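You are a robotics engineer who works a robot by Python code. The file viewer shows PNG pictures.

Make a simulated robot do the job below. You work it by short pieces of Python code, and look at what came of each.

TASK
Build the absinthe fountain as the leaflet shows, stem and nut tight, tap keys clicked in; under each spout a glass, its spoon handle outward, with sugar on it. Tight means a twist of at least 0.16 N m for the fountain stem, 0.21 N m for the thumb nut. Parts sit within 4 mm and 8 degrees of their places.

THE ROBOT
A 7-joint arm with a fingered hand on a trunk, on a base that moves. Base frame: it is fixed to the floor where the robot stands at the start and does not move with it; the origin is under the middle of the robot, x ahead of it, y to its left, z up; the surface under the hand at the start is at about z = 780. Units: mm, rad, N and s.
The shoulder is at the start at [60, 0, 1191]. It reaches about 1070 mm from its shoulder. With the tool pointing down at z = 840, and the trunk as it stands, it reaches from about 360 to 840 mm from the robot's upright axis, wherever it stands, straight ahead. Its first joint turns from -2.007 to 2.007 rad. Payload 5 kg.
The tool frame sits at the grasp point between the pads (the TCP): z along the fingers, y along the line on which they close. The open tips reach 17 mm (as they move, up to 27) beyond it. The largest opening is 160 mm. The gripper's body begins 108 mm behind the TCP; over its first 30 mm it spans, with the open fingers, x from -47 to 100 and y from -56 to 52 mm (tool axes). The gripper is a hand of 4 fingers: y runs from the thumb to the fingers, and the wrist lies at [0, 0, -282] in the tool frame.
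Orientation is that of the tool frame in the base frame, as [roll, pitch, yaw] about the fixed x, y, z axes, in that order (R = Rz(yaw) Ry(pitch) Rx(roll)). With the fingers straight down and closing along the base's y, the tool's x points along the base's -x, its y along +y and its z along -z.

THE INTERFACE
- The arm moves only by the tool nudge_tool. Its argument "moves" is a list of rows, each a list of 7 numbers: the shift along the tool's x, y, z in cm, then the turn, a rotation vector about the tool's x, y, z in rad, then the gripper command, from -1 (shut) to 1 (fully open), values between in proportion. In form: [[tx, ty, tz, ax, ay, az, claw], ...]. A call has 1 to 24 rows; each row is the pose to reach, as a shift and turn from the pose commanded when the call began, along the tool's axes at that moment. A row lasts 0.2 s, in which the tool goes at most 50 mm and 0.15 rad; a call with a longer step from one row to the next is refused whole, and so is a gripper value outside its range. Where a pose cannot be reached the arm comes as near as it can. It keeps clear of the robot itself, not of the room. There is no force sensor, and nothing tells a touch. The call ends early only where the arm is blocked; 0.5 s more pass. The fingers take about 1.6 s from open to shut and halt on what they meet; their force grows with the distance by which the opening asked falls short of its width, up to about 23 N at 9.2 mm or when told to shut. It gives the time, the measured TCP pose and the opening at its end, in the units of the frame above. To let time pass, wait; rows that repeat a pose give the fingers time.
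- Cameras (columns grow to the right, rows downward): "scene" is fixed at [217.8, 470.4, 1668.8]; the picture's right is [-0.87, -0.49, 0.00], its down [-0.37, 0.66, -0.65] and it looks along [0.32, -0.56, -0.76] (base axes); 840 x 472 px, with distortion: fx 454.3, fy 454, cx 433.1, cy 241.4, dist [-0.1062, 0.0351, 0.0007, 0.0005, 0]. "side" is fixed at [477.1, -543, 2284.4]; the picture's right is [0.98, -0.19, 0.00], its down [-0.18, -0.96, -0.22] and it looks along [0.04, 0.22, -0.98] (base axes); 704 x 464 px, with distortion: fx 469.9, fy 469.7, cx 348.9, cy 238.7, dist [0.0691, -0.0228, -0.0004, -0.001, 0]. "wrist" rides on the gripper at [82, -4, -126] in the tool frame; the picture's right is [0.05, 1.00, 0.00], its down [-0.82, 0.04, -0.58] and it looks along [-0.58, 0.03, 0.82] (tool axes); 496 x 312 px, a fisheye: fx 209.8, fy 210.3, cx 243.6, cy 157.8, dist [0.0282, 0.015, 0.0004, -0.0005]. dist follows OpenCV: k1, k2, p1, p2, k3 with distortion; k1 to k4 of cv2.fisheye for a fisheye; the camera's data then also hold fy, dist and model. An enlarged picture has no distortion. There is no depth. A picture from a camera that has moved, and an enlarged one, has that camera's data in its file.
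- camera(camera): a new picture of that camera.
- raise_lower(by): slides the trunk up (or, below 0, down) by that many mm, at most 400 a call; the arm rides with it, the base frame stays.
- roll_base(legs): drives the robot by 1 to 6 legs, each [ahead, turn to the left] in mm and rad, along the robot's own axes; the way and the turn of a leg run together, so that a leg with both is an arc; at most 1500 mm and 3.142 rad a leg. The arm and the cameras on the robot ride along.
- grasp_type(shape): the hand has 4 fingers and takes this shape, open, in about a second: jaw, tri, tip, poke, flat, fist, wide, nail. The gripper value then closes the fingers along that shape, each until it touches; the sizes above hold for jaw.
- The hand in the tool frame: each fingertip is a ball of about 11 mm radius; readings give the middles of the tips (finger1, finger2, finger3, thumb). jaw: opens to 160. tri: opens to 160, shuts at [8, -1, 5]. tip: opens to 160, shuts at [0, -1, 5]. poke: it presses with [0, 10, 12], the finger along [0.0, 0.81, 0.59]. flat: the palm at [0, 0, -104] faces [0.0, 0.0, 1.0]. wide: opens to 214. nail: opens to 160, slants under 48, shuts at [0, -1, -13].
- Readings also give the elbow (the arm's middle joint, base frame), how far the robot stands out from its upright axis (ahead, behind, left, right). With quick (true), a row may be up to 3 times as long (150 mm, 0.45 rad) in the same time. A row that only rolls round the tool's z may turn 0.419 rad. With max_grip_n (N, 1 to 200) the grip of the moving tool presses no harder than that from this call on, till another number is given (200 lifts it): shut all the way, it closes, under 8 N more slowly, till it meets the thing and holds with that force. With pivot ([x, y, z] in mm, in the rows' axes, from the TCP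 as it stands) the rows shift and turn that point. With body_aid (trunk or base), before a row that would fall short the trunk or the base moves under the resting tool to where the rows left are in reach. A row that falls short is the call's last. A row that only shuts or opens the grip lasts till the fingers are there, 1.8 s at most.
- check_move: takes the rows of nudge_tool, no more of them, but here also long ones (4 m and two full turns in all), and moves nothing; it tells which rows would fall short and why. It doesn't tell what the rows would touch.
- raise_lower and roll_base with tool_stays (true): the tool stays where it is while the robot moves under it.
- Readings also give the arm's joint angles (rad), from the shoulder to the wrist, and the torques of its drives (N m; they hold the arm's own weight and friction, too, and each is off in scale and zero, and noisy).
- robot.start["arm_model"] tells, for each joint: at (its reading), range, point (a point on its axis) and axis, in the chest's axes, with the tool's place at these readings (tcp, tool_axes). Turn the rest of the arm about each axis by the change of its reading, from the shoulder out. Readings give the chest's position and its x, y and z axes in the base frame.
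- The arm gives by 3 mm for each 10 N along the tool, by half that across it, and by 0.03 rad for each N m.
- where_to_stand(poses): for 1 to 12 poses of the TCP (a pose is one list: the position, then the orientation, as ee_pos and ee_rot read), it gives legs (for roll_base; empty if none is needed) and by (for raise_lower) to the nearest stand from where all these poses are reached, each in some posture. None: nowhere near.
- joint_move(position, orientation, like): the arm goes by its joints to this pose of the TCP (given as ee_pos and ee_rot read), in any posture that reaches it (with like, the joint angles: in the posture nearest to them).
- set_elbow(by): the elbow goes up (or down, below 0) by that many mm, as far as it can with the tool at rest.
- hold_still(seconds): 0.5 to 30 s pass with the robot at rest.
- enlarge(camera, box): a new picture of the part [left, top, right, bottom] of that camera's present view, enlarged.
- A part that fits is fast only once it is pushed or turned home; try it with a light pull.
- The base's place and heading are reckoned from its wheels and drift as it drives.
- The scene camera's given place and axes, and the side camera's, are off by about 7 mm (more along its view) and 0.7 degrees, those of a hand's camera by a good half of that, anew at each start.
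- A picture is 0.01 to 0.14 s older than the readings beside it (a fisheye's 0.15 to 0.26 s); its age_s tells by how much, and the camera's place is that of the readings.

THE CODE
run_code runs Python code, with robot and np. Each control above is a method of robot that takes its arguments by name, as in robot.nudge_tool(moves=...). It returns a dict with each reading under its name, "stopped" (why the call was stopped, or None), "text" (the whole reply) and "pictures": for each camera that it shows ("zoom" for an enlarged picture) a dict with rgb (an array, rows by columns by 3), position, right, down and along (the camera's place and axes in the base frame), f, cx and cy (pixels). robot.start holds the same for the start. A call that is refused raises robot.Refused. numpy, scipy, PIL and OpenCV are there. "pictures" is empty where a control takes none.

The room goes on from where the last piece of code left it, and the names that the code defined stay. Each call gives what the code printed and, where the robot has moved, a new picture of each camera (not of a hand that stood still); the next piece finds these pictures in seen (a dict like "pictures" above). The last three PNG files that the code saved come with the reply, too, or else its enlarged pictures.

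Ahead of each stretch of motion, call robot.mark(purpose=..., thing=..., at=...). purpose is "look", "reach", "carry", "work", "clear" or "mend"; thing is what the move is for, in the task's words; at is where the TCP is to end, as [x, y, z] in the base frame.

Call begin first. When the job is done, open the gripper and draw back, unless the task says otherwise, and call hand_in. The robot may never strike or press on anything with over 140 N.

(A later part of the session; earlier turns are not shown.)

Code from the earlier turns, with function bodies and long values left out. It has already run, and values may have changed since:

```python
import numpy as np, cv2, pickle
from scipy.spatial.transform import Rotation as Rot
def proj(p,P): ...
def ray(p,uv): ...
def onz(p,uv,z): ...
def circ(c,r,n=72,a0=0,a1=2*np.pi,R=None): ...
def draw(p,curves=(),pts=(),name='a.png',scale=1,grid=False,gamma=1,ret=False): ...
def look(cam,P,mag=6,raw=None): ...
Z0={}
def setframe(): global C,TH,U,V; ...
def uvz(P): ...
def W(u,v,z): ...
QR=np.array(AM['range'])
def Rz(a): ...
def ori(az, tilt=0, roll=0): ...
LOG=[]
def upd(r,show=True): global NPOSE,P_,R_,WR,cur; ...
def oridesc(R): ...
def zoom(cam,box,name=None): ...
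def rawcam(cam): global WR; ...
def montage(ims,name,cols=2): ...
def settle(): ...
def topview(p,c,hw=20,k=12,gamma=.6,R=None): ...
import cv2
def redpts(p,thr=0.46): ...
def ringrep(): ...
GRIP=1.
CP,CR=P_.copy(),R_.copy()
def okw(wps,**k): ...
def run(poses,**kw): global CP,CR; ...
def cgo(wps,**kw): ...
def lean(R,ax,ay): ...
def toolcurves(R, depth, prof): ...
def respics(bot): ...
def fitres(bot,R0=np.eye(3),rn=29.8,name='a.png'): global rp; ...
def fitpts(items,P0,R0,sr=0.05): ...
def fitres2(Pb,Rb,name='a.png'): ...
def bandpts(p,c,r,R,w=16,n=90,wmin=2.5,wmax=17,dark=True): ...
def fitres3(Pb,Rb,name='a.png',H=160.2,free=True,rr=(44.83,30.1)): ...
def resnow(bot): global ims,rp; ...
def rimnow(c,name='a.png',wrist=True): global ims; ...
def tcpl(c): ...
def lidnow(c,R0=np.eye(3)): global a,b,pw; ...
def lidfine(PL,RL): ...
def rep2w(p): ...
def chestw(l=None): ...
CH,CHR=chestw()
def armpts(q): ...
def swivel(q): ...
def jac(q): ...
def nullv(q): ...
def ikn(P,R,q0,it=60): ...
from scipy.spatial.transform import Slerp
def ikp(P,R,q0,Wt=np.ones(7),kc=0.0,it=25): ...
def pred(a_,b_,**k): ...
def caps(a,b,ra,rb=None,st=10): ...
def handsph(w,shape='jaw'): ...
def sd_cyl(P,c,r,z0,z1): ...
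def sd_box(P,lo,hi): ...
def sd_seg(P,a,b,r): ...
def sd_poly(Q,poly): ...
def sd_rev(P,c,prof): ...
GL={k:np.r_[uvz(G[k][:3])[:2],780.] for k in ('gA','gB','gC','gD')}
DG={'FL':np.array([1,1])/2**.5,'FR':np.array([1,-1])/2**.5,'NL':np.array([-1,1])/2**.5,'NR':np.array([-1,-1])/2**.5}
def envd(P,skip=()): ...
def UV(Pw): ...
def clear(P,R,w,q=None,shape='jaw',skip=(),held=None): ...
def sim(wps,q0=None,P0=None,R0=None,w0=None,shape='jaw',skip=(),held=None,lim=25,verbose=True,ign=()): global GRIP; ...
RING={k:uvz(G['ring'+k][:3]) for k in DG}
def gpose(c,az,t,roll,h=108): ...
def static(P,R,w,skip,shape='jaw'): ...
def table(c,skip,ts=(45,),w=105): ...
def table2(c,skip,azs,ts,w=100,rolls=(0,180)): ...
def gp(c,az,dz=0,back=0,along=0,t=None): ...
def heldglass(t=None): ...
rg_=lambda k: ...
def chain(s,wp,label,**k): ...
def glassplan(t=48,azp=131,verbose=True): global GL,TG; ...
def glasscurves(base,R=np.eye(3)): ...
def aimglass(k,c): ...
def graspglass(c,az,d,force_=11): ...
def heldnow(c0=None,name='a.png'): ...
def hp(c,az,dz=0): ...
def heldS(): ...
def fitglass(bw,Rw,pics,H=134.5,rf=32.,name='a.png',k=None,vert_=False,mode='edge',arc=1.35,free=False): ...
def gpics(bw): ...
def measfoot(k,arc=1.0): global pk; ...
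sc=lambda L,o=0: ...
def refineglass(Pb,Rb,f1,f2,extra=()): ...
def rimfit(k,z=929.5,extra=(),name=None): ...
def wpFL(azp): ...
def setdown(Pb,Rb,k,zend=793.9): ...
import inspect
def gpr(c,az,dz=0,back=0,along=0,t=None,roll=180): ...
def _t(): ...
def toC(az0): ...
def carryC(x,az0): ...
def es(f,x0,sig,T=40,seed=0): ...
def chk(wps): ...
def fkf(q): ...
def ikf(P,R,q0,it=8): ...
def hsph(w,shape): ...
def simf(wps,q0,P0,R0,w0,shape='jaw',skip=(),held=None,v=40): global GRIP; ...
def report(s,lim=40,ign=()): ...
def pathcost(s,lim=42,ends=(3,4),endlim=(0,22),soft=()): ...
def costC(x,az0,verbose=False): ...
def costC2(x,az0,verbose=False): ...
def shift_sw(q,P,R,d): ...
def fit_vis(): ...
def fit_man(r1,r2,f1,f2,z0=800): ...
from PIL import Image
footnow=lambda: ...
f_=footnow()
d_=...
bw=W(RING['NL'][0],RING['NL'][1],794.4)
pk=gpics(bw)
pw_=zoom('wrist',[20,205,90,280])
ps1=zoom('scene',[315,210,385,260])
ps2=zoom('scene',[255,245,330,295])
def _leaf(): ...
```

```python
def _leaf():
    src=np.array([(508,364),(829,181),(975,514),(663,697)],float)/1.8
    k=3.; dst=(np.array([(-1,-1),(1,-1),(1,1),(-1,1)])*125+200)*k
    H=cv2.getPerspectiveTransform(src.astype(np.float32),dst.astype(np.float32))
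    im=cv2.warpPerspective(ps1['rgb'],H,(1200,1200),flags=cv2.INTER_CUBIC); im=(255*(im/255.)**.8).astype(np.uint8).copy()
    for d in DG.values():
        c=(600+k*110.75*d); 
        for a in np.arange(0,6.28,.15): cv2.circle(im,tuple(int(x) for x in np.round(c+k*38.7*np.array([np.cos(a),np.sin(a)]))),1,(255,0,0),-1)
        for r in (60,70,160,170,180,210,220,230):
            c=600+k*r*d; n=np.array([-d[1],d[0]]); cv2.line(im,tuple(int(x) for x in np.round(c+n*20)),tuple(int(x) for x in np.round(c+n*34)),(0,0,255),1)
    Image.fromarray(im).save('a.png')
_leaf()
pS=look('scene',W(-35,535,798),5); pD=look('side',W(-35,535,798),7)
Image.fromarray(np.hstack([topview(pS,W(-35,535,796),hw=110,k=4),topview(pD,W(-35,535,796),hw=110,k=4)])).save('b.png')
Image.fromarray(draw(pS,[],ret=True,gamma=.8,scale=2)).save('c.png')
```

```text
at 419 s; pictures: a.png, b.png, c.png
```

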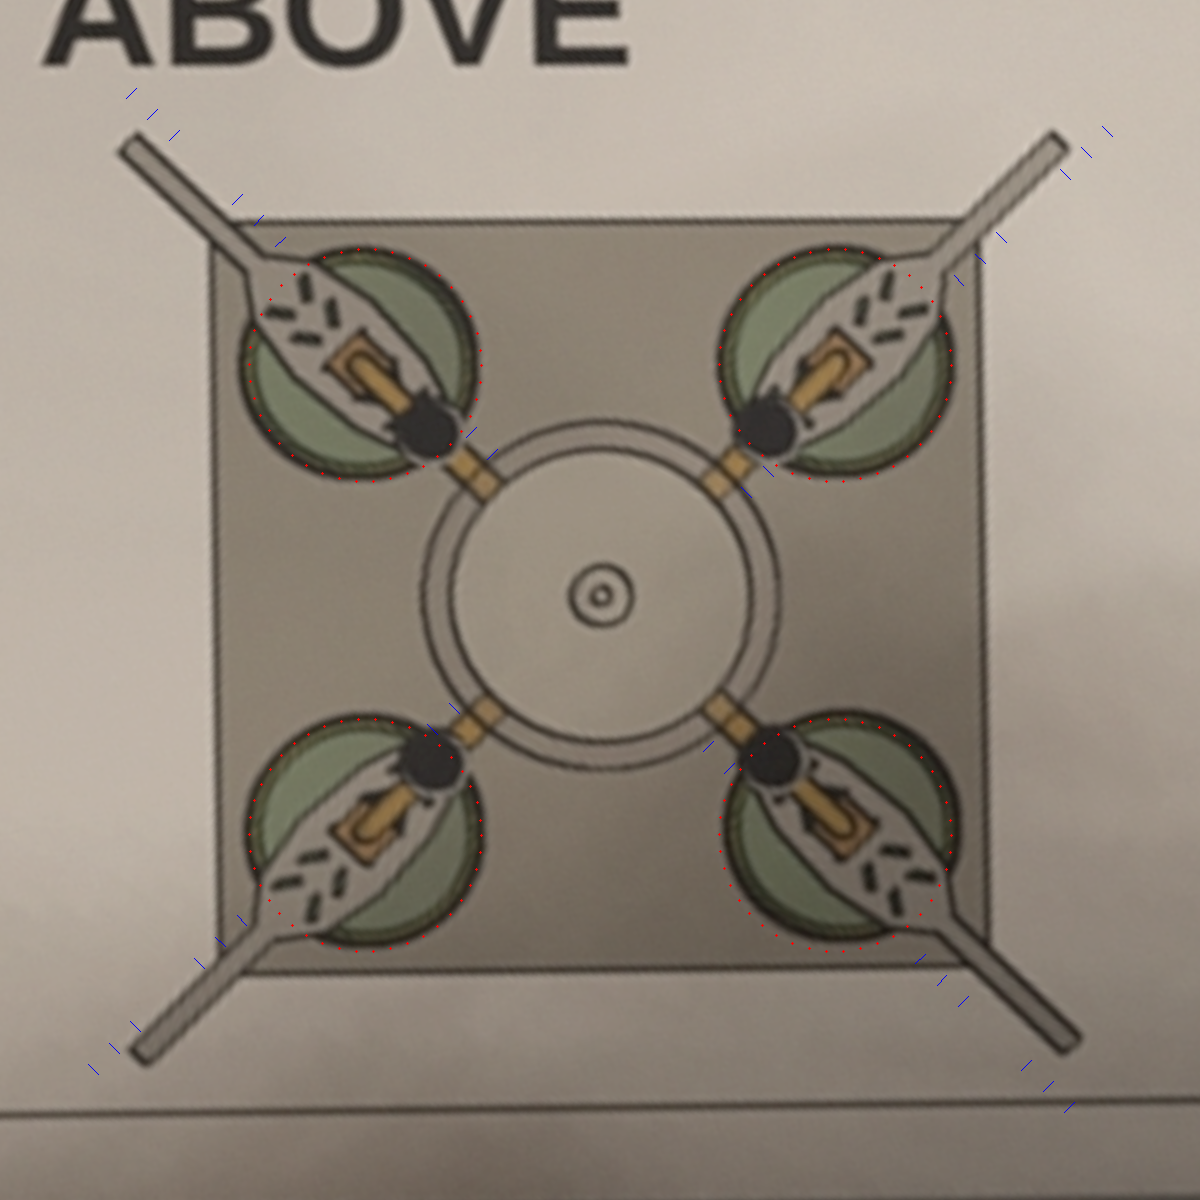

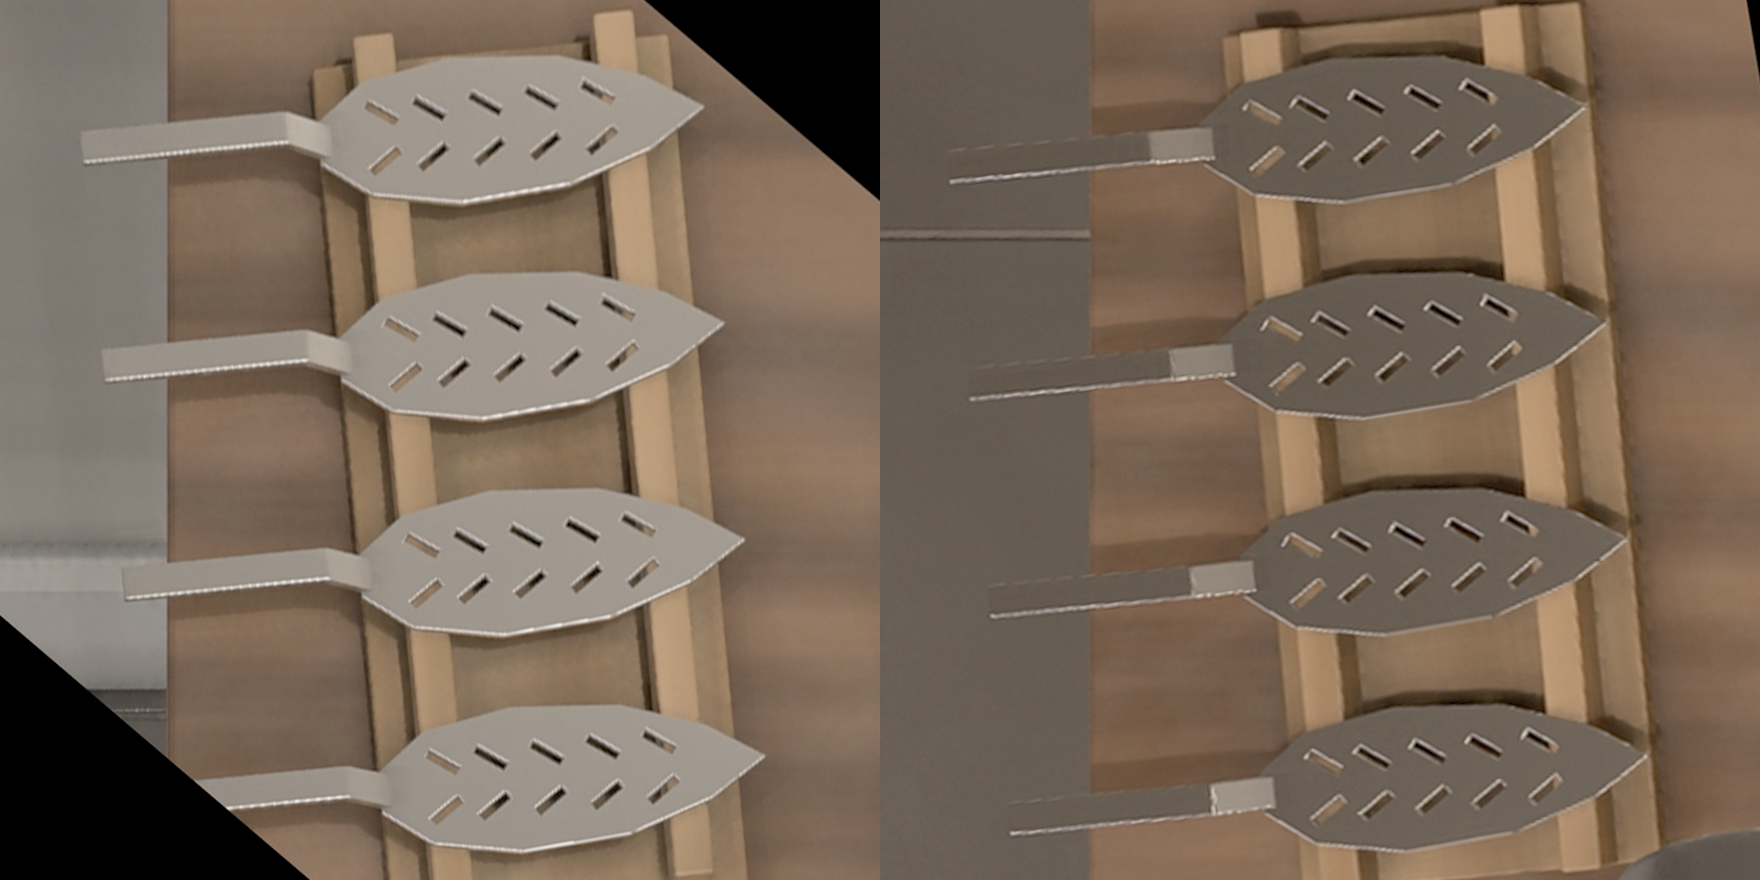

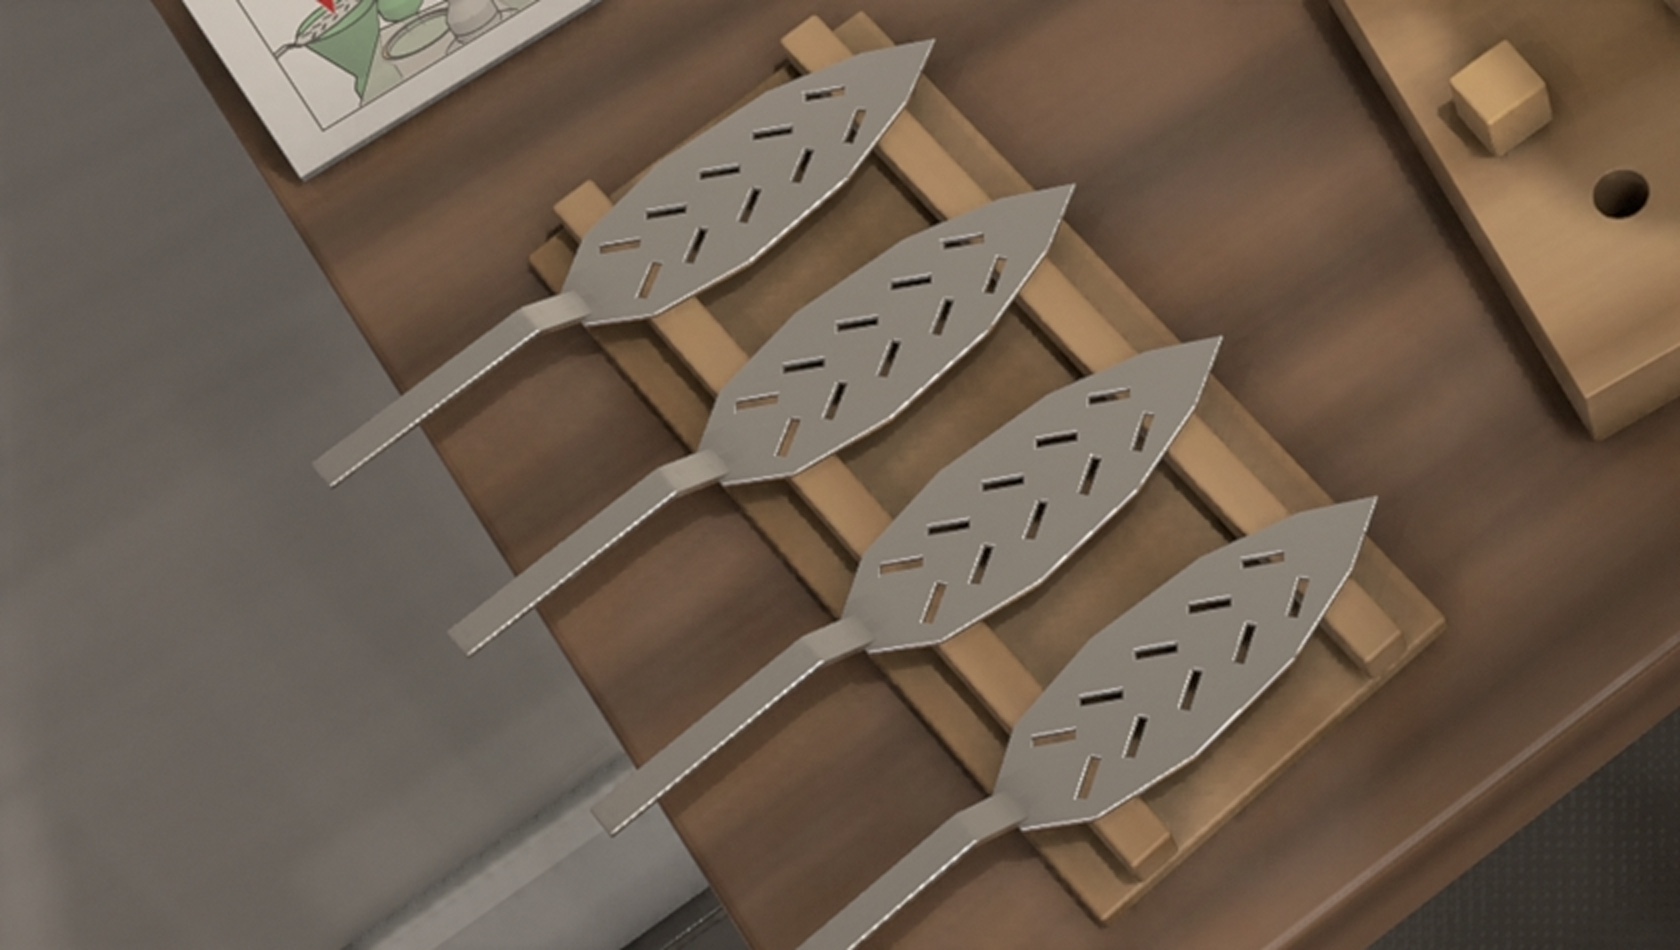

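```python
SD=np.radians(95.55)
def Rsp(ang): return Rz(TH+ang)   # x: towards handle
tips_={1:(-114.0,453.5),2:(-59.9,458.5),3:(-5.6,463.6),4:(48.6,468.8)}
SP0={k:W(t[0]+48*np.cos(SD),t[1]+48*np.sin(SD),796) for k,t in tips_.items()}
def spview(p,c,R,z=0,k=9,xr=(-55,115),yr=28,gamma=.7):
    xs=np.arange(xr[0],xr[1],1/k); ys=np.arange(yr,-yr,-1/k); X,Y=np.meshgrid(xs,ys)
    Pp=c+X[...,None]*R[:,0]+Y[...,None]*R[:,1]+z*R[:,2]
    uv=proj(p,Pp.reshape(-1,3)).reshape(*X.shape,2).astype(np.float32)
    im=cv2.remap(p['rgb'],uv[...,0],uv[...,1],cv2.INTER_CUBIC); im=(255*(im/255.)**gamma).astype(np.uint8)
    for x in range(-50,115,10):
        for y in range(-20,21,10): cv2.circle(im,(int((x-xr[0])*k),int((yr-y)*k)),1,(255,0,0),-1)
    return im
c_=SP0[3]; pS=look('scene',c_+Rsp(SD)[:,0]*28,7); pD=look('side',c_+Rsp(SD)[:,0]*28,9)
Image.fromarray(np.vstack([spview(pS,c_,Rsp(SD)),spview(pD,c_,Rsp(SD)),spview(pS,c_,Rsp(SD),z=7,yr=12),spview(pD,c_,Rsp(SD),z=7,yr=12)])).save('a.png')
```

```text
at 419 s; pictures: a.png
```

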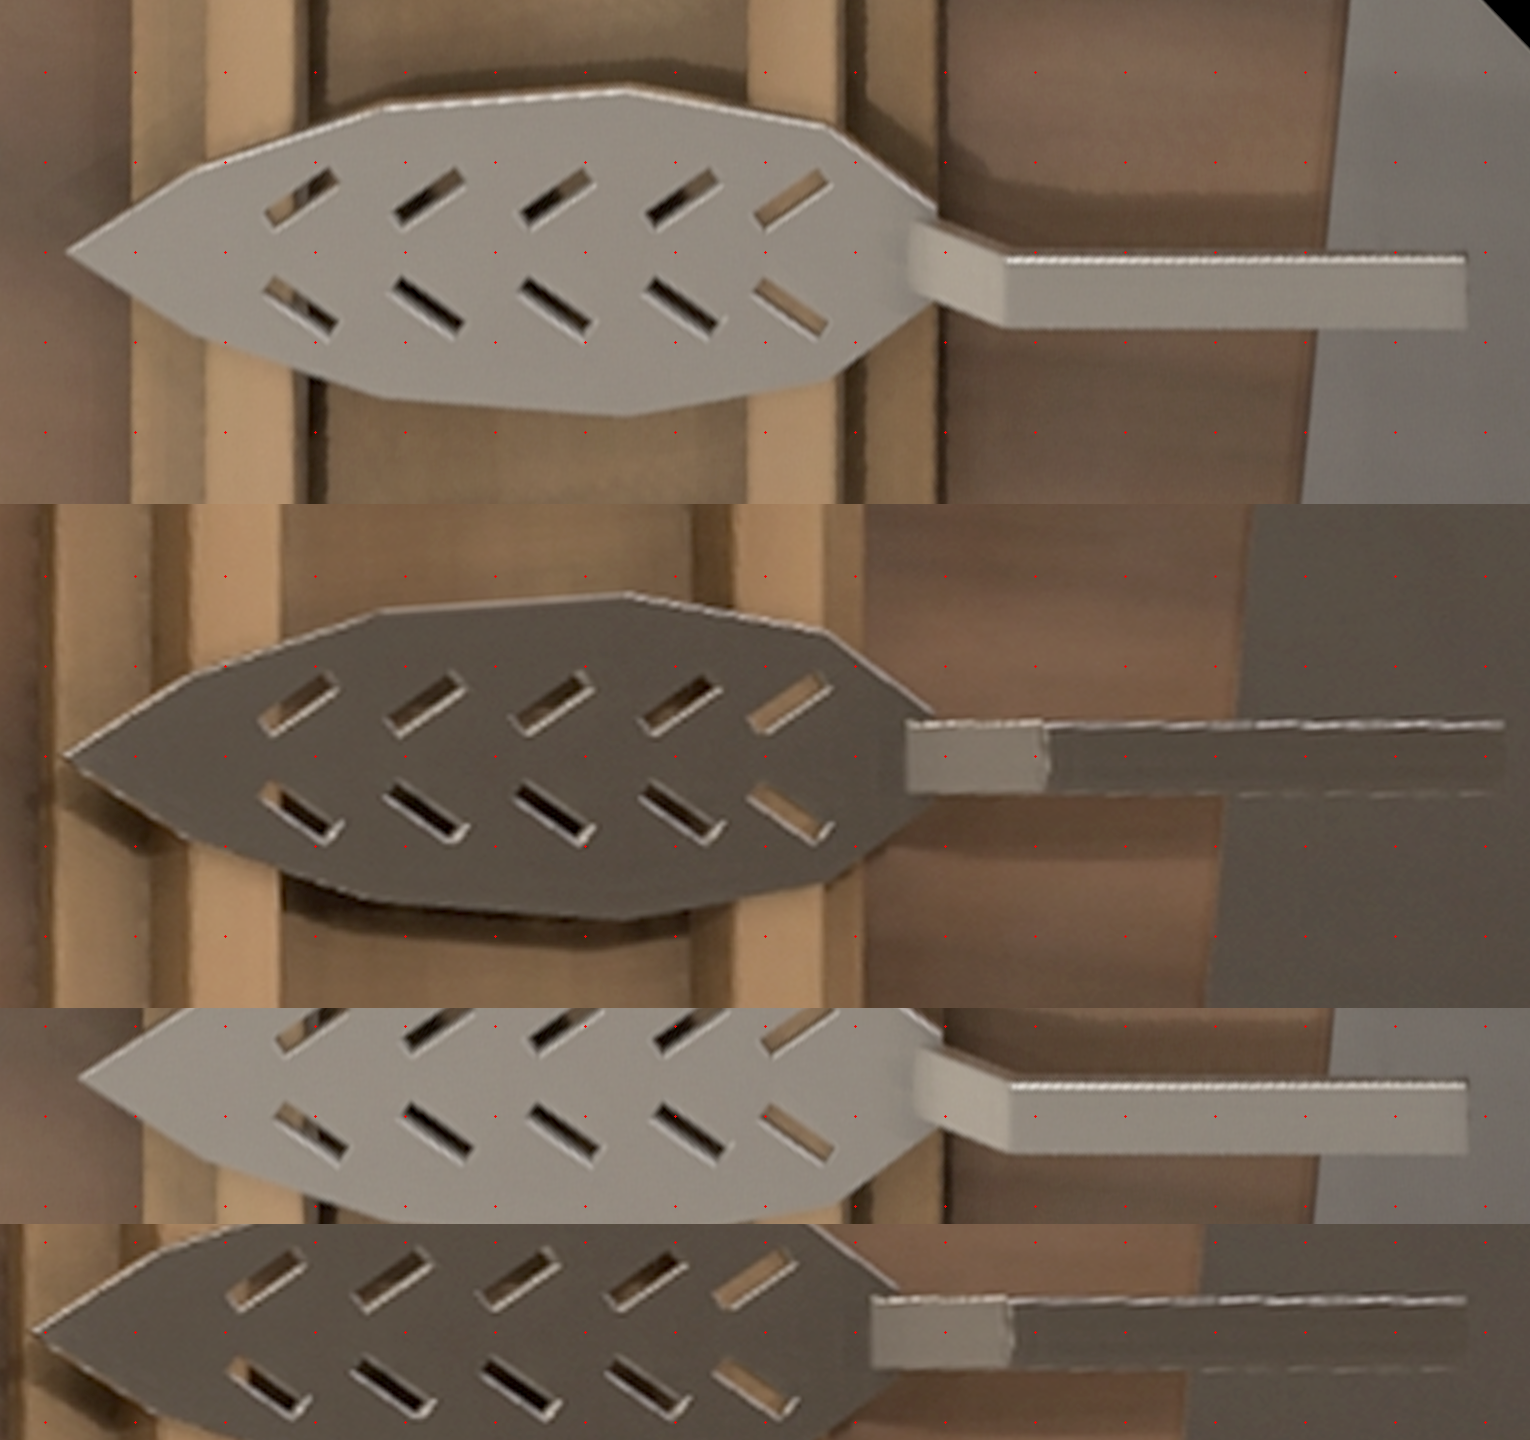

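```python
GL['NL']=rg_('NL')
for k in GL: GL[k]=np.r_[RING[k][:2],794.4]
SP0={k:W(t[0]+49.9*np.cos(SD),t[1]+49.9*np.sin(SD),796) for k,t in tips_.items()}
ANG={'FL':45,'NL':135,'NR':-135,'FR':-45}
def spgrip(O,ang,g=70,rev=False,t=0,dz=0):
    # O: blade-top centre (world), ang: handle heading in uv (deg)
    R=ori(ang+180,t,180 if rev else 0); d=Rsp(np.radians(ang))[:,0]
    return O+d*g+[0,0,6.2+dz]-R@np.array([0,-1,5.]),R
def statf(P,R,w,shape='tip',skip=(),q7s=(-2,0,2),sw=(0.6,.8,.9,1.9,-1.1,1.0)):
    out=[]
    for q7 in q7s:
        q=np.r_[sw,q7]; p0,r0,_,_=armpts(q); sl=Slerp([0,1],Rot.from_matrix([r0,R]))
        for t in np.linspace(0,1,10)[1:]: q,e,_=ikf(p0+t*(P-p0),sl(t).as_matrix(),q)
        q[6]=(q[6]+np.pi)%(2*np.pi)-np.pi
        if e<1 and not any(abs(q-b[0]).max()<1.5 for b in out):
            c=clear(P,R,w,q,shape,skip); cs=sorted([(round(v),'%s/%s'%k) for k,v in c.items()])[:3]
            out.append((q.round(2),round(float(np.minimum(q-QR[:,0],QR[:,1]-q).min()),2),round(swivel(q)),cs))
    return out
P,R=spgrip(SP0[3],95.55); print(oridesc(R), (Rz(-TH)@R).round(2))
for k,rev,t in ((3,0,0),(1,0,0),(2,1,10),(4,1,6),(4,1,9),(4,0,0)):
    print('pick',k,rev,t,statf(*spgrip(SP0[k],95.55,72,rev,t),30,skip=('rack','table'),sw=(-.6,.9,.3,1.2,-.3,1.)))
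for k in ANG:
    for rev,t in ((0,0),(1,9)):
        print('place',k,rev,t,statf(*spgrip(W(*RING[k][:2],931),ANG[k],72,rev,t),30,skip=(k,)))
```

```text
z=[ 0.  0. -1.] ydir=5.5 yz=0.000 [[-0.1  1.   0. ]
 [ 1.   0.1  0. ]
 [ 0.   0.  -1. ]]
pick 3 0 0 [(array([-1.49,  1.19, -0.33,  1.09,  0.1 ,  1.08,  0.39]), 0.47, -18, [(12, 'f-30/leaflet'), (32, 'f30/leaflet')])]
pick 1 0 0 [(array([-1.67,  1.05, -0.34,  1.41,  0.2 ,  0.88,  0.5 ]), 0.28, -17, [])]
pick 2 1 10 [(array([-1.29,  1.21,  0.27,  1.04, -0.75,  1.28, -2.31]), 0.67, 14, [])]
pick 4 1 6 [(array([-1.21,  1.39,  0.26,  0.64, -0.76,  1.44, -2.59]), 0.41, 14, [(42, 'thumb/leaflet')])]
pick 4 1 9 [(array([-1.25,  1.47,  0.22,  0.48, -0.8 ,  1.58, -2.66]), 0.34, 12, [(43, 'thumb/leaflet')])]
pick 4 0 0 [(array([-1.39,  1.3 , -0.33,  0.84,  0.03,  1.22,  0.34]), 0.56, -18, [(-33, 'f-30/leaflet'), (23, 'f30/leaflet'), (43, 'f0/leaflet')])]
place FL 0 0 [(array([-0.22,  0.66,  0.45,  1.77, -0.63,  0.92,  1.06]), 0.79, 15, [(28, 'box/tapFL'), (35, 'palm/tapFL'), (39, 'fore/stem')])]
place FL 1 9 [(array([-0.01,  0.9 ,  0.87,  1.63, -1.18,  1.36, -1.93]), 0.93, 37, [(11, 'cam/tapFL'), (18, 'fore/stem'), (35, 'cam/stem')])]
place NL 0 0 [(array([ 0.16,  0.3 ,  0.97,  2.53, -0.68,  0.57,  0.  ]), 0.03, 14, [(28, 'box/tapNL'), (35, 'palm/tapNL'), (43, 'f-30/tapNL')])]
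place NL 1 9 [(array([ 0.32,  0.54,  1.32,  2.57, -1.36,  0.89, -2.56]), -0.01, 30, [(-2, 'f-30/chest'), (11, 'cam/tapNL'), (35, 'cam/stem')])]
place NR 0 0 [(array([ 1.23,  0.45,  1.21,  2.53, -0.98,  0.69, -2.22]), 0.04, 24, [(0, 'f30/chest'), (28, 'box/tapNR'), (35, 'palm/tapNR')])]
place NR 1 9 [(array([ 0.94,  0.23,  0.72,  2.56, -0.1 ,  0.44,  0.09]), 0.01, 9, [(11, 'cam/tapNR'), (35, 'cam/stem'), (43, 'palm/chest')])]
place FR 0 0 [(array([ 0.65,  0.94,  1.06,  1.77, -1.29,  1.22,  2.46]), 0.55, 45, [(28, 'box/tapFR'), (35, 'palm/tapFR'), (43, 'f-30/tapFR')])]
place FR 1 9 [(array([ 0.44,  0.83,  0.71,  1.62, -0.83,  1.21, -1.03]), 0.94, 29, [(11, 'cam/tapFR'), (35, 'cam/stem'), (53, 'palm/tapFR')])]
at 419 s; pictures: none, as the robot has not moved
```

```python
print(uvz(CH),(Rz(-TH)@CHR).round(2))
raw_=rawcam('side')
for px in ((261,180),(215,250),(225,140),(190,245)):
    print(px,uvz(onz(raw_,px,1090)).round(0))
def sugpose(c,az,t,roll,h=13.5):
    # c: cube bottom centre (world); ball centres h above the bottom
    R=ori(az,t,roll); return c+[0,0,h]-R@np.array([0,-1,5.]),R
SPN={k:(np.r_[DG[k]*160,937],np.r_[DG[k]*215,937]) for k in DG}
for k in ANG:
    c=W(*RING[k][:2],931)
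    for daz,t,roll in ((180,25,0),(180,32,0),(180,45,180),(90,45,0),(-90,45,0),(90,45,180),(-90,45,180)):
        az=(ANG[k]+daz+180)%360-180
        r_=statf(*sugpose(c,az,t,roll),34,skip=(k,'chest'))
        print(k,az,t,roll,[(list(r[0]),r[1],r[2],r[3]) for r in r_[:1]])
SPN={}
```

```text
[-465.412   23.679 1190.7  ] [[ 0.94  0.33  0.  ]
 [-0.33  0.94  0.  ]
 [ 0.    0.    1.  ]]
(261, 180) [-257.  107. 1090.]
(215, 250) [-334. -101. 1090.]
(225, 140) [-377.  202. 1090.]
(190, 245) [-400.  -98. 1090.]
FL -135 25 0 [([np.float64(-0.31), np.float64(0.78), np.float64(0.42), np.float64(1.62), np.float64(-0.94), np.float64(1.5), np.float64(0.96)], 0.95, 17, [(28, 'palm/tapFL'), (35, 'f-30/tapFL'), (35, 'thumb/tapFL')])]
FL -135 32 0 [([np.float64(-0.37), np.float64(0.85), np.float64(0.39), np.float64(1.51), np.float64(-1.02), np.float64(1.68), np.float64(0.89)], 1.06, 17, [(36, 'cam/leaflet'), (36, 'palm/tapFL'), (37, 'thumb/tapFL')])]
FL -135 45 180 [([np.float64(-0.36), np.float64(1.05), np.float64(0.53), np.float64(1.3), np.float64(-1.39), np.float64(2.13), np.float64(-2.4)], 0.6, 26, [(21, 'fore/stem'), (35, 'thumb/spoonFL'), (38, 'f0/spoonFL')])]
FL 135 45 0 [([np.float64(0.45), np.float64(1.34), np.float64(1.2), np.float64(1.45), np.float64(-1.07), np.float64(1.78), np.float64(2.21)], 0.79, 65, [(-21, 'f-30/stem'), (5, 'thumb/spoonFL'), (7, 'f30/stem')])]
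FL -45 45 0 [([np.float64(-0.37), np.float64(0.64), np.float64(0.59), np.float64(2.24), np.float64(-1.94), np.float64(1.27), np.float64(0.73)], 0.32, 20, [(3, 'f0/spoonFL'), (21, 'f30/spoonFL'), (26, 'thumb/stem')])]
FL 135 45 180 [([np.float64(0.24), np.float64(1.07), np.float64(0.75), np.float64(1.45), np.float64(-0.59), np.float64(1.65), np.float64(-1.19)], 1.12, 37, [(3, 'f0/spoonFL'), (21, 'f-30/spoonFL'), (23, 'f-30/leaflet')])]
FL -45 45 180 [([np.float64(-0.31), np.float64(0.66), np.float64(0.66), np.float64(2.25), np.float64(-1.98), np.float64(1.32), np.float64(-2.42)], 0.32, 22, [(-21, 'f30/stem'), (5, 'thumb/spoonFL'), (8, 'f-30/stem')])]
NL -45 25 0 [([np.float64(-0.18), np.float64(0.3), np.float64(0.77), np.float64(2.58), np.float64(-1.45), np.float64(0.78), np.float64(0.72)], -0.01, 12, [(29, 'palm/tapNL'), (35, 'f-30/tapNL'), (35, 'thumb/tapNL')])]
NL -45 32 0 [([np.float64(-0.26), np.float64(0.37), np.float64(0.8), np.float64(2.59), np.float64(-1.64), np.float64(0.98), np.float64(0.89)], -0.02, 15, [(36, 'palm/tapNL'), (37, 'thumb/tapNL'), (38, 'thumb/spoonNL')])]
NL -45 45 180 [([np.float64(-0.41), np.float64(0.58), np.float64(0.82), np.float64(2.59), np.float64(-1.92), np.float64(1.42), np.float64(-2.12)], -0.02, 24, [(35, 'thumb/spoonNL'), (38, 'f0/spoonNL'), (41, 'thumb/tapNL')])]
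NL -135 45 0 [([np.float64(-0.38), np.float64(0.77), np.float64(0.48), np.float64(1.88), np.float64(-1.02), np.float64(1.7), np.float64(1.11)], 0.68, 19, [(-20, 'f-30/stem'), (5, 'thumb/spoonNL'), (7, 'f30/stem')])]
NL 45 45 0 [([np.float64(0.83), np.float64(0.5), np.float64(0.8), np.float64(2.82), np.float64(-0.79), np.float64(-0.57), np.float64(-1.76)], -0.25, 21, [(3, 'f0/spoonNL'), (21, 'f30/spoonNL'), (26, 'thumb/stem')])]
NL -135 45 180 [([np.float64(-0.19), np.float64(0.87), np.float64(0.74), np.float64(1.88), np.float64(-1.22), np.float64(1.83), np.float64(-1.94)], 0.68, 31, [(3, 'f0/spoonNL'), (21, 'f-30/spoonNL'), (26, 'thumb/stem')])]
NL 45 45 180 [([np.float64(1.27), np.float64(0.98), np.float64(1.22), np.float64(2.82), np.float64(0.49), np.float64(-0.33), np.float64(-0.21)], -0.25, 53, [(-20, 'f30/stem'), (5, 'thumb/spoonNL'), (7, 'f-30/stem')])]
NR 45 25 0 [([np.float64(1.49), np.float64(0.75), np.float64(1.35), np.float64(2.57), np.float64(-0.97), np.float64(0.46), np.float64(-2.27)], -0.0, 42, [(28, 'palm/tapNR'), (35, 'f-30/tapNR'), (35, 'thumb/tapNR')])]
NR 45 32 0 [([np.float64(1.59), np.float64(0.88), np.float64(1.33), np.float64(2.58), np.float64(-0.99), np.float64(0.44), np.float64(-2.36)], -0.02, 48, [(36, 'palm/tapNR'), (37, 'thumb/tapNR'), (38, 'thumb/spoonNR')])]
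NR 45 45 180 [([np.float64(1.55), np.float64(0.77), np.float64(1.05), np.float64(2.57), np.float64(0.35), np.float64(0.34), np.float64(-0.67)], -0.0, 38, [(35, 'thumb/spoonNR'), (38, 'f0/spoonNR'), (41, 'thumb/tapNR')])]
NR -45 45 0 [([np.float64(0.19), np.float64(0.51), np.float64(0.83), np.float64(2.82), np.float64(-2.39), np.float64(1.33), np.float64(1.03)], -0.26, 22, [(-20, 'f-30/stem'), (5, 'thumb/spoonNR'), (7, 'f30/stem')])]
NR 135 45 0 [([np.float64(0.95), np.float64(1.19), np.float64(1.17), np.float64(1.87), np.float64(-1.11), np.float64(1.76), np.float64(2.02)], 0.69, 59, [(3, 'f0/spoonNR'), (21, 'f30/spoonNR'), (26, 'thumb/stem')])]
NR -45 45 180 [([np.float64(0.05), np.float64(0.45), np.float64(0.69), np.float64(2.83), np.float64(-2.36), np.float64(1.23), np.float64(-2.03)], -0.26, 16, [(3, 'f0/spoonNR'), (21, 'f-30/spoonNR'), (26, 'thumb/stem')])]
NR 135 45 180 [([np.float64(0.66), np.float64(0.86), np.float64(0.7), np.float64(1.87), np.float64(-0.63), np.float64(1.56), np.float64(-1.42)], 0.7, 29, [(-20, 'f30/stem'), (5, 'thumb/spoonNR'), (7, 'f-30/stem')])]
FR 135 25 0 [([np.float64(0.67), np.float64(1.12), np.float64(1.13), np.float64(1.61), np.float64(-1.16), np.float64(1.61), np.float64(2.15)], 0.85, 55, [(29, 'palm/tapFR'), (35, 'f-30/tapFR'), (35, 'thumb/tapFR')])]
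FR 135 32 0 [([np.float64(0.64), np.float64(1.18), np.float64(1.11), np.float64(1.5), np.float64(-1.15), np.float64(1.75), np.float64(2.03)], 0.97, 56, [(36, 'palm/tapFR'), (37, 'thumb/tapFR'), (38, 'thumb/spoonFR')])]
FR 135 45 180 [([np.float64(0.37), np.float64(1.09), np.float64(0.63), np.float64(1.29), np.float64(-0.75), np.float64(1.91), np.float64(-1.53)], 0.95, 32, [(35, 'thumb/spoonFR'), (38, 'f0/spoonFR'), (40, 'wrist/wall')])]
FR 45 45 0 [([np.float64(1.28), np.float64(1.18), np.float64(1.25), np.float64(2.24), np.float64(-1.0), np.float64(0.43), np.float64(-2.39)], 0.33, 62, [(-21, 'f-30/stem'), (5, 'thumb/spoonFR'), (8, 'f30/stem')])]
FR -135 45 0 [([np.float64(-0.26), np.float64(0.92), np.float64(0.26), np.float64(1.45), np.float64(-1.22), np.float64(1.85), np.float64(0.63)], 1.02, 12, [(-5, 'fore/stem'), (3, 'f0/spoonFR'), (21, 'f30/spoonFR')])]
FR 45 45 180 [([np.float64(1.09), np.float64(0.86), np.float64(0.97), np.float64(2.23), np.float64(0.33), np.float64(0.31), np.float64(-0.38)], 0.34, 39, [(3, 'f0/spoonFR'), (21, 'f-30/spoonFR'), (26, 'thumb/stem')])]
FR -135 45 180 [([np.float64(-0.11), np.float64(0.97), np.float64(0.5), np.float64(1.46), np.float64(-1.43), np.float64(1.97), np.float64(-2.46)], 0.54, 23, [(-21, 'f30/stem'), (-12, 'fore/stem'), (5, 'thumb/spoonFR')])]
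at 419 s; pictures: none, as the robot has not moved
```

```python
print({k:v for k,v in robot.start.items() if k not in('pictures','arm_model','text')}); print(robot.start['text'][:1500]); print({k:v for k,v in cur.items() if k not in('pictures','text')})
_envd0=envd
def envd(P,skip=()):
    o=_envd0(P,tuple(skip)+('chest',))
    if 'chest' not in skip:
        L=(P@Rz(TH).T+W(0,0,0)-CH)@CHR; o['chest']=sd_box(L,(-100,-125,-260),(180,165,-95))
    return o
print(((W(-257,107,1090)-CH)@CHR).round(0),((W(-334,-101,1090)-CH)@CHR).round(0),((W(-377,202,1090)-CH)@CHR).round(0))
def jsim(qa,qb,w,shape,n=24):
    S=[];lab=[];row=[];Ps=[];tt=np.linspace(0,1,10)[:,None]
    for i,t in enumerate(np.linspace(0,1,n)):
        P,R,pts,_=armpts(qa+t*(qb-qa)); h,l=hsph(w,shape); Ps.append(P)
        s=np.vstack([np.c_[P+h[:,:3]@R.T,h[:,3]],np.c_[pts[5]+tt*(pts[3]-pts[5]),50+12*tt]]); S.append(s); lab+=[l,['fore']*10]; row.append(np.full(len(s),i))
    S=np.vstack(S); D=envd(UV(S[:,:3])); Ps=np.array(Ps); d=Ps[-1]-Ps[0]; t=np.clip((Ps-Ps[0])@d/(d@d),0,1)
    print('dev %.0f'%np.linalg.norm(Ps-Ps[0]-t[:,None]*d,axis=1).max(),UV(Ps[::3]).round(0).tolist())
    report(dict(names=list(D),M=np.array(list(D.values()))-S[:,3],lab=np.concatenate(lab),row=np.concatenate(row),n=n,err=0,marg=np.array([9.]),q=qb,qs=np.array([qa,qb])),110)
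wR=[(CP+Rz(TH)@[-14,55,12],CR,97,22),(CP+Rz(TH)@[-25,135,50],CR,97)]
sR=simf(wR,cur['joint angles'],CP,CR,97); report(sR,30)
Pg,Rg=spgrip(SP0[3],95.55,70); 
for sw0 in ((-1.1,.9,.3,1.2,-.3,1.),(-1.3,.9,0,1.2,0,1.)):
    qb=statf(Pg+[0,0,120+45],Rg,30,sw=sw0)[0][0]; print(qb,swivel(qb)); jsim(sR['q'],qb,97,'jaw')
```

```text
{'stopped': None, 'time_s': 0.0, 'ee_pos': [472.2, -417.4, 1029.9], 'ee_rot': [3.14, 0.001, 3.14], 'width': 159.9, 'shape': 'jaw', 'fingertips': [[30.3, 89.9, 6.5], [0.1, 90.3, 7.2], [-29.0, 89.7, 6.7], [0.0, -91.8, 4.4]], 'joint angles': [1.21, 0.625, 0.578, 1.611, -0.714, 1.199, -2.416], 'joint torques': [-1.39, -23.23, 2.43, -12.25, -0.12, -0.04, -0.06], 'elbow': [170.8, -227.7, 1484.3], 'trunk travel left (down, up)': [-800.0, 190.0], 'robot x, y, heading': [3.6, 0.6, -0.0], 'stands out': [538.0, 302.0, 345.0, 525.0], 'chest position': [0.9, 0.0, 1189.9], 'chest axes': [[1.0, 0.0, 0.0], [0.0, 1.0, 0.0001], [0.0, -0.0001, 1.0]]}
time_s: 0.0
ee_pos: [472.2, -417.4, 1029.9]
ee_rot: [3.14, 0.001, 3.14]
width: 159.9
shape: jaw
fingertips: [[30.3, 89.9, 6.5], [0.1, 90.3, 7.2], [-29.0, 89.7, 6.7], [0.0, -91.8, 4.4]]
joint angles: [1.21, 0.625, 0.578, 1.611, -0.714, 1.199, -2.416]
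joint torques: [-1.39, -23.23, 2.43, -12.25, -0.12, -0.04, -0.06]
elbow: [170.8, -227.7, 1484.3]
trunk travel left (down, up): [-800.0, 190.0]
robot x, y, heading: [3.6, 0.6, -0.0]
stands out: [538.0, 302.0, 345.0, 525.0]
chest position: [0.9, 0.0, 1189.9]
chest axes: [[1.0, 0.0, 0.0], [0.0, 1.0, 0.0001], [0.0, -0.0001, 1.0]]
{'stopped': None, 'time_s': 419.1, 'ee_pos': [475.6, -170.1, 895.0], 'ee_rot': [-3.075, -0.763, -1.736], 'width': 42.2, 'shape': 'jaw', 'fingertips': [[30.1, 31.2, 6.5], [-0.6, 30.6, 4.8], [-29.9, 25.1, 4.6], [-0.2, -34.4, 4.6]], 'joint angles': [-0.826, 0.675, 0.307, 2.307, 2.368, -1.194, 1.862], 'joint torques': [-2.4, -17.98, -0.27, -4.09, 0.01, -0.64, -0.05], 'elbow': [409.2, -82.4, 1471.0], 'trunk travel left (down, up)': [-800.0, 190.0], 'robot x, y, heading': [96.4, -82.9, -0.711], 'stands out': [400.0, 302.0, 405.0, 345.0], 'chest position': [96.0, -82.1, 1190.8], 'chest axes': [[0.755, -0.6557, 0.0], [0.6557, 0.755, -0.0001], [0.0001, 0.0001, 1.0]]}
[ 169.  148. -101.] [ 165.  -74. -101.] [  24.  198. -101.]
rows 8 err 0.4 marg 0.11 q [-1.01  0.67  0.4   2.06  2.75 -1.48  1.86] sw 14 dqmax 0.09 [(12, 0, 'thumb/NL'), (14, 0, 'cam/tapNL'), (14, 1, 'f30/NL'), (22, 0, 'f0/NL')]
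[-1.54  0.96 -0.43  1.12  0.01  1.35  0.3 ] -20.056207275147894
dev 124 [[-106.0, 215.0, 942.0], [-11.0, 320.0, 910.0], [61.0, 440.0, 914.0], [91.0, 553.0, 937.0], [75.0, 639.0, 958.0], [35.0, 680.0, 964.0], [-4.0, 671.0, 957.0], [-20.0, 624.0, 956.0]]
rows 24 err 0.0 marg 9.00 q [-1.54  0.96 -0.43  1.12  0.01  1.35  0.3 ] sw -20 dqmax 2.83 [(39, 5, 'f-30/sugar'), (52, 5, 'f0/sugar'), (55, 5, 'f-30/tray'), (56, 6, 'f-30/rack'), (57, 10, 'f30/leaflet'), (65, 5, 'f30/sugar'), (68, 5, 'f0/tray'), (69, 7, 'f0/rack'), (72, 7, 'thumb/leaflet'), (73, 10, 'f0/leaflet')]
[-1.67  1.03 -0.71  1.12  0.23  1.43  0.15] -34.133028520535
dev 145 [[-106.0, 215.0, 942.0], [-12.0, 310.0, 903.0], [67.0, 417.0, 899.0], [107.0, 523.0, 916.0], [102.0, 608.0, 936.0], [66.0, 653.0, 944.0], [24.0, 653.0, 943.0], [-5.0, 615.0, 951.0]]
rows 24 err 0.0 marg 9.00 q [-1.67  1.03 -0.71  1.12  0.23  1.43  0.15] sw -34 dqmax 2.91 [(28, 6, 'f-30/sugar'), (30, 11, 'f30/leaflet'), (41, 6, 'f0/sugar'), (43, 7, 'f-30/rack'), (44, 6, 'f-30/tray'), (45, 11, 'f0/leaflet'), (52, 8, 'thumb/leaflet'), (54, 6, 'f30/sugar'), (57, 6, 'f0/tray'), (60, 8, 'f0/rack')]
at 419 s; pictures: none, as the robot has not moved
```

```python
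print([(l['shape'],l['width'],l['fingertips'][0],l['fingertips'][2]) for l in LOG if l.get('shape')=='tip' and l['width']<25][::6])
SPS=np.array([(x,y,0,3.) for x,ys in ((-48,(0,)),(-34,(-7,7)),(-14,(-14,14)),(12,(-16,16)),(35,(-12,12)),(48,(0,))) for y in ys]+[(x,0,6,4.) for x in (60,80,103)])
def heldsp(g,rev,t):
    O=W(0,0,900); P,R=spgrip(O,0,g,rev,t); Rs=Rsp(0); return np.c_[(O+SPS[:,:3]@Rs.T-P)@R,SPS[:,3]]
def spw(u,v,z,ang,g,rev,t): return spgrip(W(u,v,z),ang,g,rev,t)
def pinch_at(u,v,z,ang,g,rev,t):
    O=W(u,v,z)-Rsp(np.radians(ang))[:,0]*g; return spgrip(O,ang,g,rev,t)
CH_REAL=CH.copy(); CH=CH_REAL-[0,0,120]
def carryS(x,k,ring,g,rev,t,angf):
    w=[(*spgrip(SP0[k],95.55,g,rev,t,dz=35),None,14)]
    for i in range(len(x)//4): w.append((*pinch_at(*x[4*i:4*i+4],g,rev,t),None))
    w.append((*spgrip(W(*RING[ring][:2],931),angf,g,rev,t,dz=18),None,25))
    return w
def costS(x,q0,k,ring,g,rev,t,angf,verbose=False):
    P,R=spgrip(SP0[k],95.55,g,rev,t); s=simf(carryS(x,k,ring,g,rev,t,angf),q0,P,R,8,shape='tip',held=heldsp(g,rev,t))
    if verbose: report(s)
    s2=dict(s); m=s['marg'].copy(); q=s['qs']; mm=np.minimum(q-QR[:,0],QR[:,1]-q); mm[:,3]+=.17; s2['marg']=mm.min(1)
    return pathcost(s2,ends=(3,3),endlim=(-50,12),soft=[('held','rack'),('held',ring),('held','table')])+50*max(0,.3-q[:,1].min())+40*max(0,.3-abs(q[:,5]).min()),s
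Pg,Rg=spgrip(SP0[3],95.55,70); qS3=statf(Pg,Rg,30,sw=(-1.1,.9,.3,1.2,-.3,1.))[0][0]; print(qS3,swivel(qS3))
xb_=[60,330,1080,70, 170,40,1130,0, 60,-190,1050,-90, -70,-190,975,-125]
xf_=[-100,330,1060,100, -190,60,1100,150, -190,-100,1050,200, -160,-110,975,220]
for x_,af in ((xb_,-135),(xf_,225)):
    print(costS(np.array(x_,float),qS3,3,'NR',70,0,0,af,True)[0])
xNRb=es(lambda x:costS(x,qS3,3,'NR',70,0,0,-135)[0],xb_,[30,40,30,15]*4,T=40); c_,s_=costS(xNRb,qS3,3,'NR',70,0,0,-135,True)
xNRf=es(lambda x:costS(x,qS3,3,'NR',70,0,0,225)[0],xf_,[30,40,30,15]*4,T=40); c_,s_=costS(xNRf,qS3,3,'NR',70,0,0,225,True); print(s_['qs'][::2].round(2))
CH=CH_REAL.copy()
```

```text
[('tip', 21.4, [29.6, 102.9, 1.5], [-30.1, 100.4, 2.4]), ('tip', 18.5, [30.3, 115.2, -6.0], [-29.5, 114.1, -6.6]), ('tip', 20.1, [30.3, 93.3, 4.4], [-30.2, 97.5, 3.6]), ('tip', 24.6, [30.1, 94.5, 4.1], [-30.9, 93.6, 4.3]), ('tip', 24.5, [29.8, 106.3, 0.3], [-29.6, 97.1, 4.0]), ('tip', 22.1, [29.8, 94.9, 4.4], [-30.0, 94.8, 5.0]), ('tip', 22.0, [29.8, 94.9, 4.4], [-30.0, 94.8, 5.0]), ('tip', 22.8, [30.7, 99.8, 2.6], [-29.9, 95.1, 5.4]), ('tip', 17.3, [29.8, 94.9, 5.3], [-29.6, 101.2, 1.9]), ('tip', 17.6, [29.8, 94.9, 5.3], [-29.6, 101.2, 1.9]), ('tip', 15.8, [30.9, 107.1, -0.8], [-29.9, 95.1, 3.9]), ('tip', 19.8, [29.7, 94.1, 3.9], [-29.8, 95.1, 5.1]), ('tip', 17.3, [29.7, 101.9, 2.3], [-30.6, 94.8, 4.8]), ('tip', 17.2, [29.7, 101.9, 2.3], [-30.6, 94.8, 4.8]), ('tip', 18.4, [29.9, 94.8, 4.0], [-28.9, 93.7, 3.7]), ('tip', 18.7, [29.9, 94.8, 4.0], [-28.9, 93.7, 3.7])]
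[-1.54  1.01 -0.43  1.14  0.06  1.26  0.31] -20.690788638856727
rows 43 err 0.1 marg 0.16 q [-1.39  0.95 -1.95  2.41  0.41  1.6   2.05] sw -60 dqmax 0.10 [(-23, 26, 'held/stem'), (-19, 0, 'f0/rack'), (-18, 0, 'thumb/rack'), (-12, 32, 'held/tapFR'), (-11, 0, 'held/rack'), (7, 0, 'f0/table'), (8, 0, 'thumb/table'), (13, 0, 'f-30/leaflet'), (15, 0, 'held/table'), (17, 42, 'held/NR')]
156.80400665517726
rows 32 err 0.1 marg -0.83 q [-1.65 -1.14 -1.16  2.41 -1.56  1.82 -2.28] sw 72 dqmax 0.20 [(-19, 0, 'f0/rack'), (-18, 0, 'thumb/rack'), (-11, 0, 'held/rack'), (6, 24, 'held/tapNR'), (7, 0, 'f0/table'), (8, 0, 'thumb/table'), (13, 0, 'f-30/leaflet'), (15, 0, 'held/table'), (17, 31, 'held/NR'), (22, 20, 'held/stem')]
408.4968356898581
evals 508 cost 60.2 [  54.  409. 1100.   37.  182.   60. 1172.  -20.  135. -263. 1200. -117.  -58. -210.  966. -102.]
rows 47 err 0.1 marg 0.16 q [-1.33  1.06 -1.97  2.41  0.42  1.73  1.92] sw -67 dqmax 0.20 [(-19, 0, 'f0/rack'), (-18, 0, 'thumb/rack'), (-11, 0, 'held/rack'), (7, 0, 'f0/table'), (8, 0, 'thumb/table'), (13, 0, 'f-30/leaflet'), (15, 0, 'held/table'), (17, 46, 'held/NR'), (24, 0, 'f30/rack'), (26, 0, 'f-30/table')]
evals 714 cost 141.7 [ 104.  280. 1085.  178. -103.  183.  942.  221. -124.   66.  936.  209. -106. -134.  949.  220.]
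rows 31 err 0.4 marg 0.09 q [-0.71 -0.22 -0.74  2.41 -0.47  1.06 -2.88] sw 9 dqmax 0.20 [(-19, 0, 'f0/rack'), (-18, 0, 'thumb/rack'), (-11, 0, 'held/rack'), (-5, 26, 'palm/tapNR'), (-5, 26, 'thumb/tapNR'), (-4, 22, 'thumb/tapNL'), (-3, 26, 'box/stem'), (-2, 23, 'palm/tapNL'), (-1, 22, 'thumb/NL'), (2, 25, 'palm/stem')]
[[-1.54  1.01 -0.43  1.14  0.06  1.26  0.31]
 [-1.54  1.   -0.43  1.13  0.05  1.29  0.31]
 [-1.53  0.93 -0.43  1.16  0.01  1.32  0.23]
 [-1.46  0.79 -0.39  1.29 -0.07  1.32 -0.09]
 [-1.37  0.66 -0.35  1.37 -0.15  1.36 -0.42]
 [-1.26  0.55 -0.31  1.41 -0.23  1.43 -0.78]
 [-1.15  0.47 -0.28  1.4  -0.31  1.53 -1.16]
 [-1.04  0.41 -0.26  1.37 -0.38  1.63 -1.55]
 [-1.03  0.27 -0.22  1.64 -0.36  1.47 -1.7 ]
 [-1.03  0.14 -0.2   1.93 -0.32  1.27 -1.82]
 [-1.04  0.02 -0.17  2.18 -0.29  1.1  -1.96]
 [-1.   -0.09 -0.21  2.37 -0.29  1.01 -2.02]
 [-0.9  -0.19 -0.32  2.47 -0.34  1.   -2.06]
 [-0.81 -0.21 -0.48  2.46 -0.4   1.02 -2.35]
 [-0.74 -0.18 -0.66  2.4  -0.42  1.04 -2.67]
 [-0.71 -0.2  -0.74  2.4  -0.46  1.05 -2.88]]
at 419 s; pictures: none, as the robot has not moved
```

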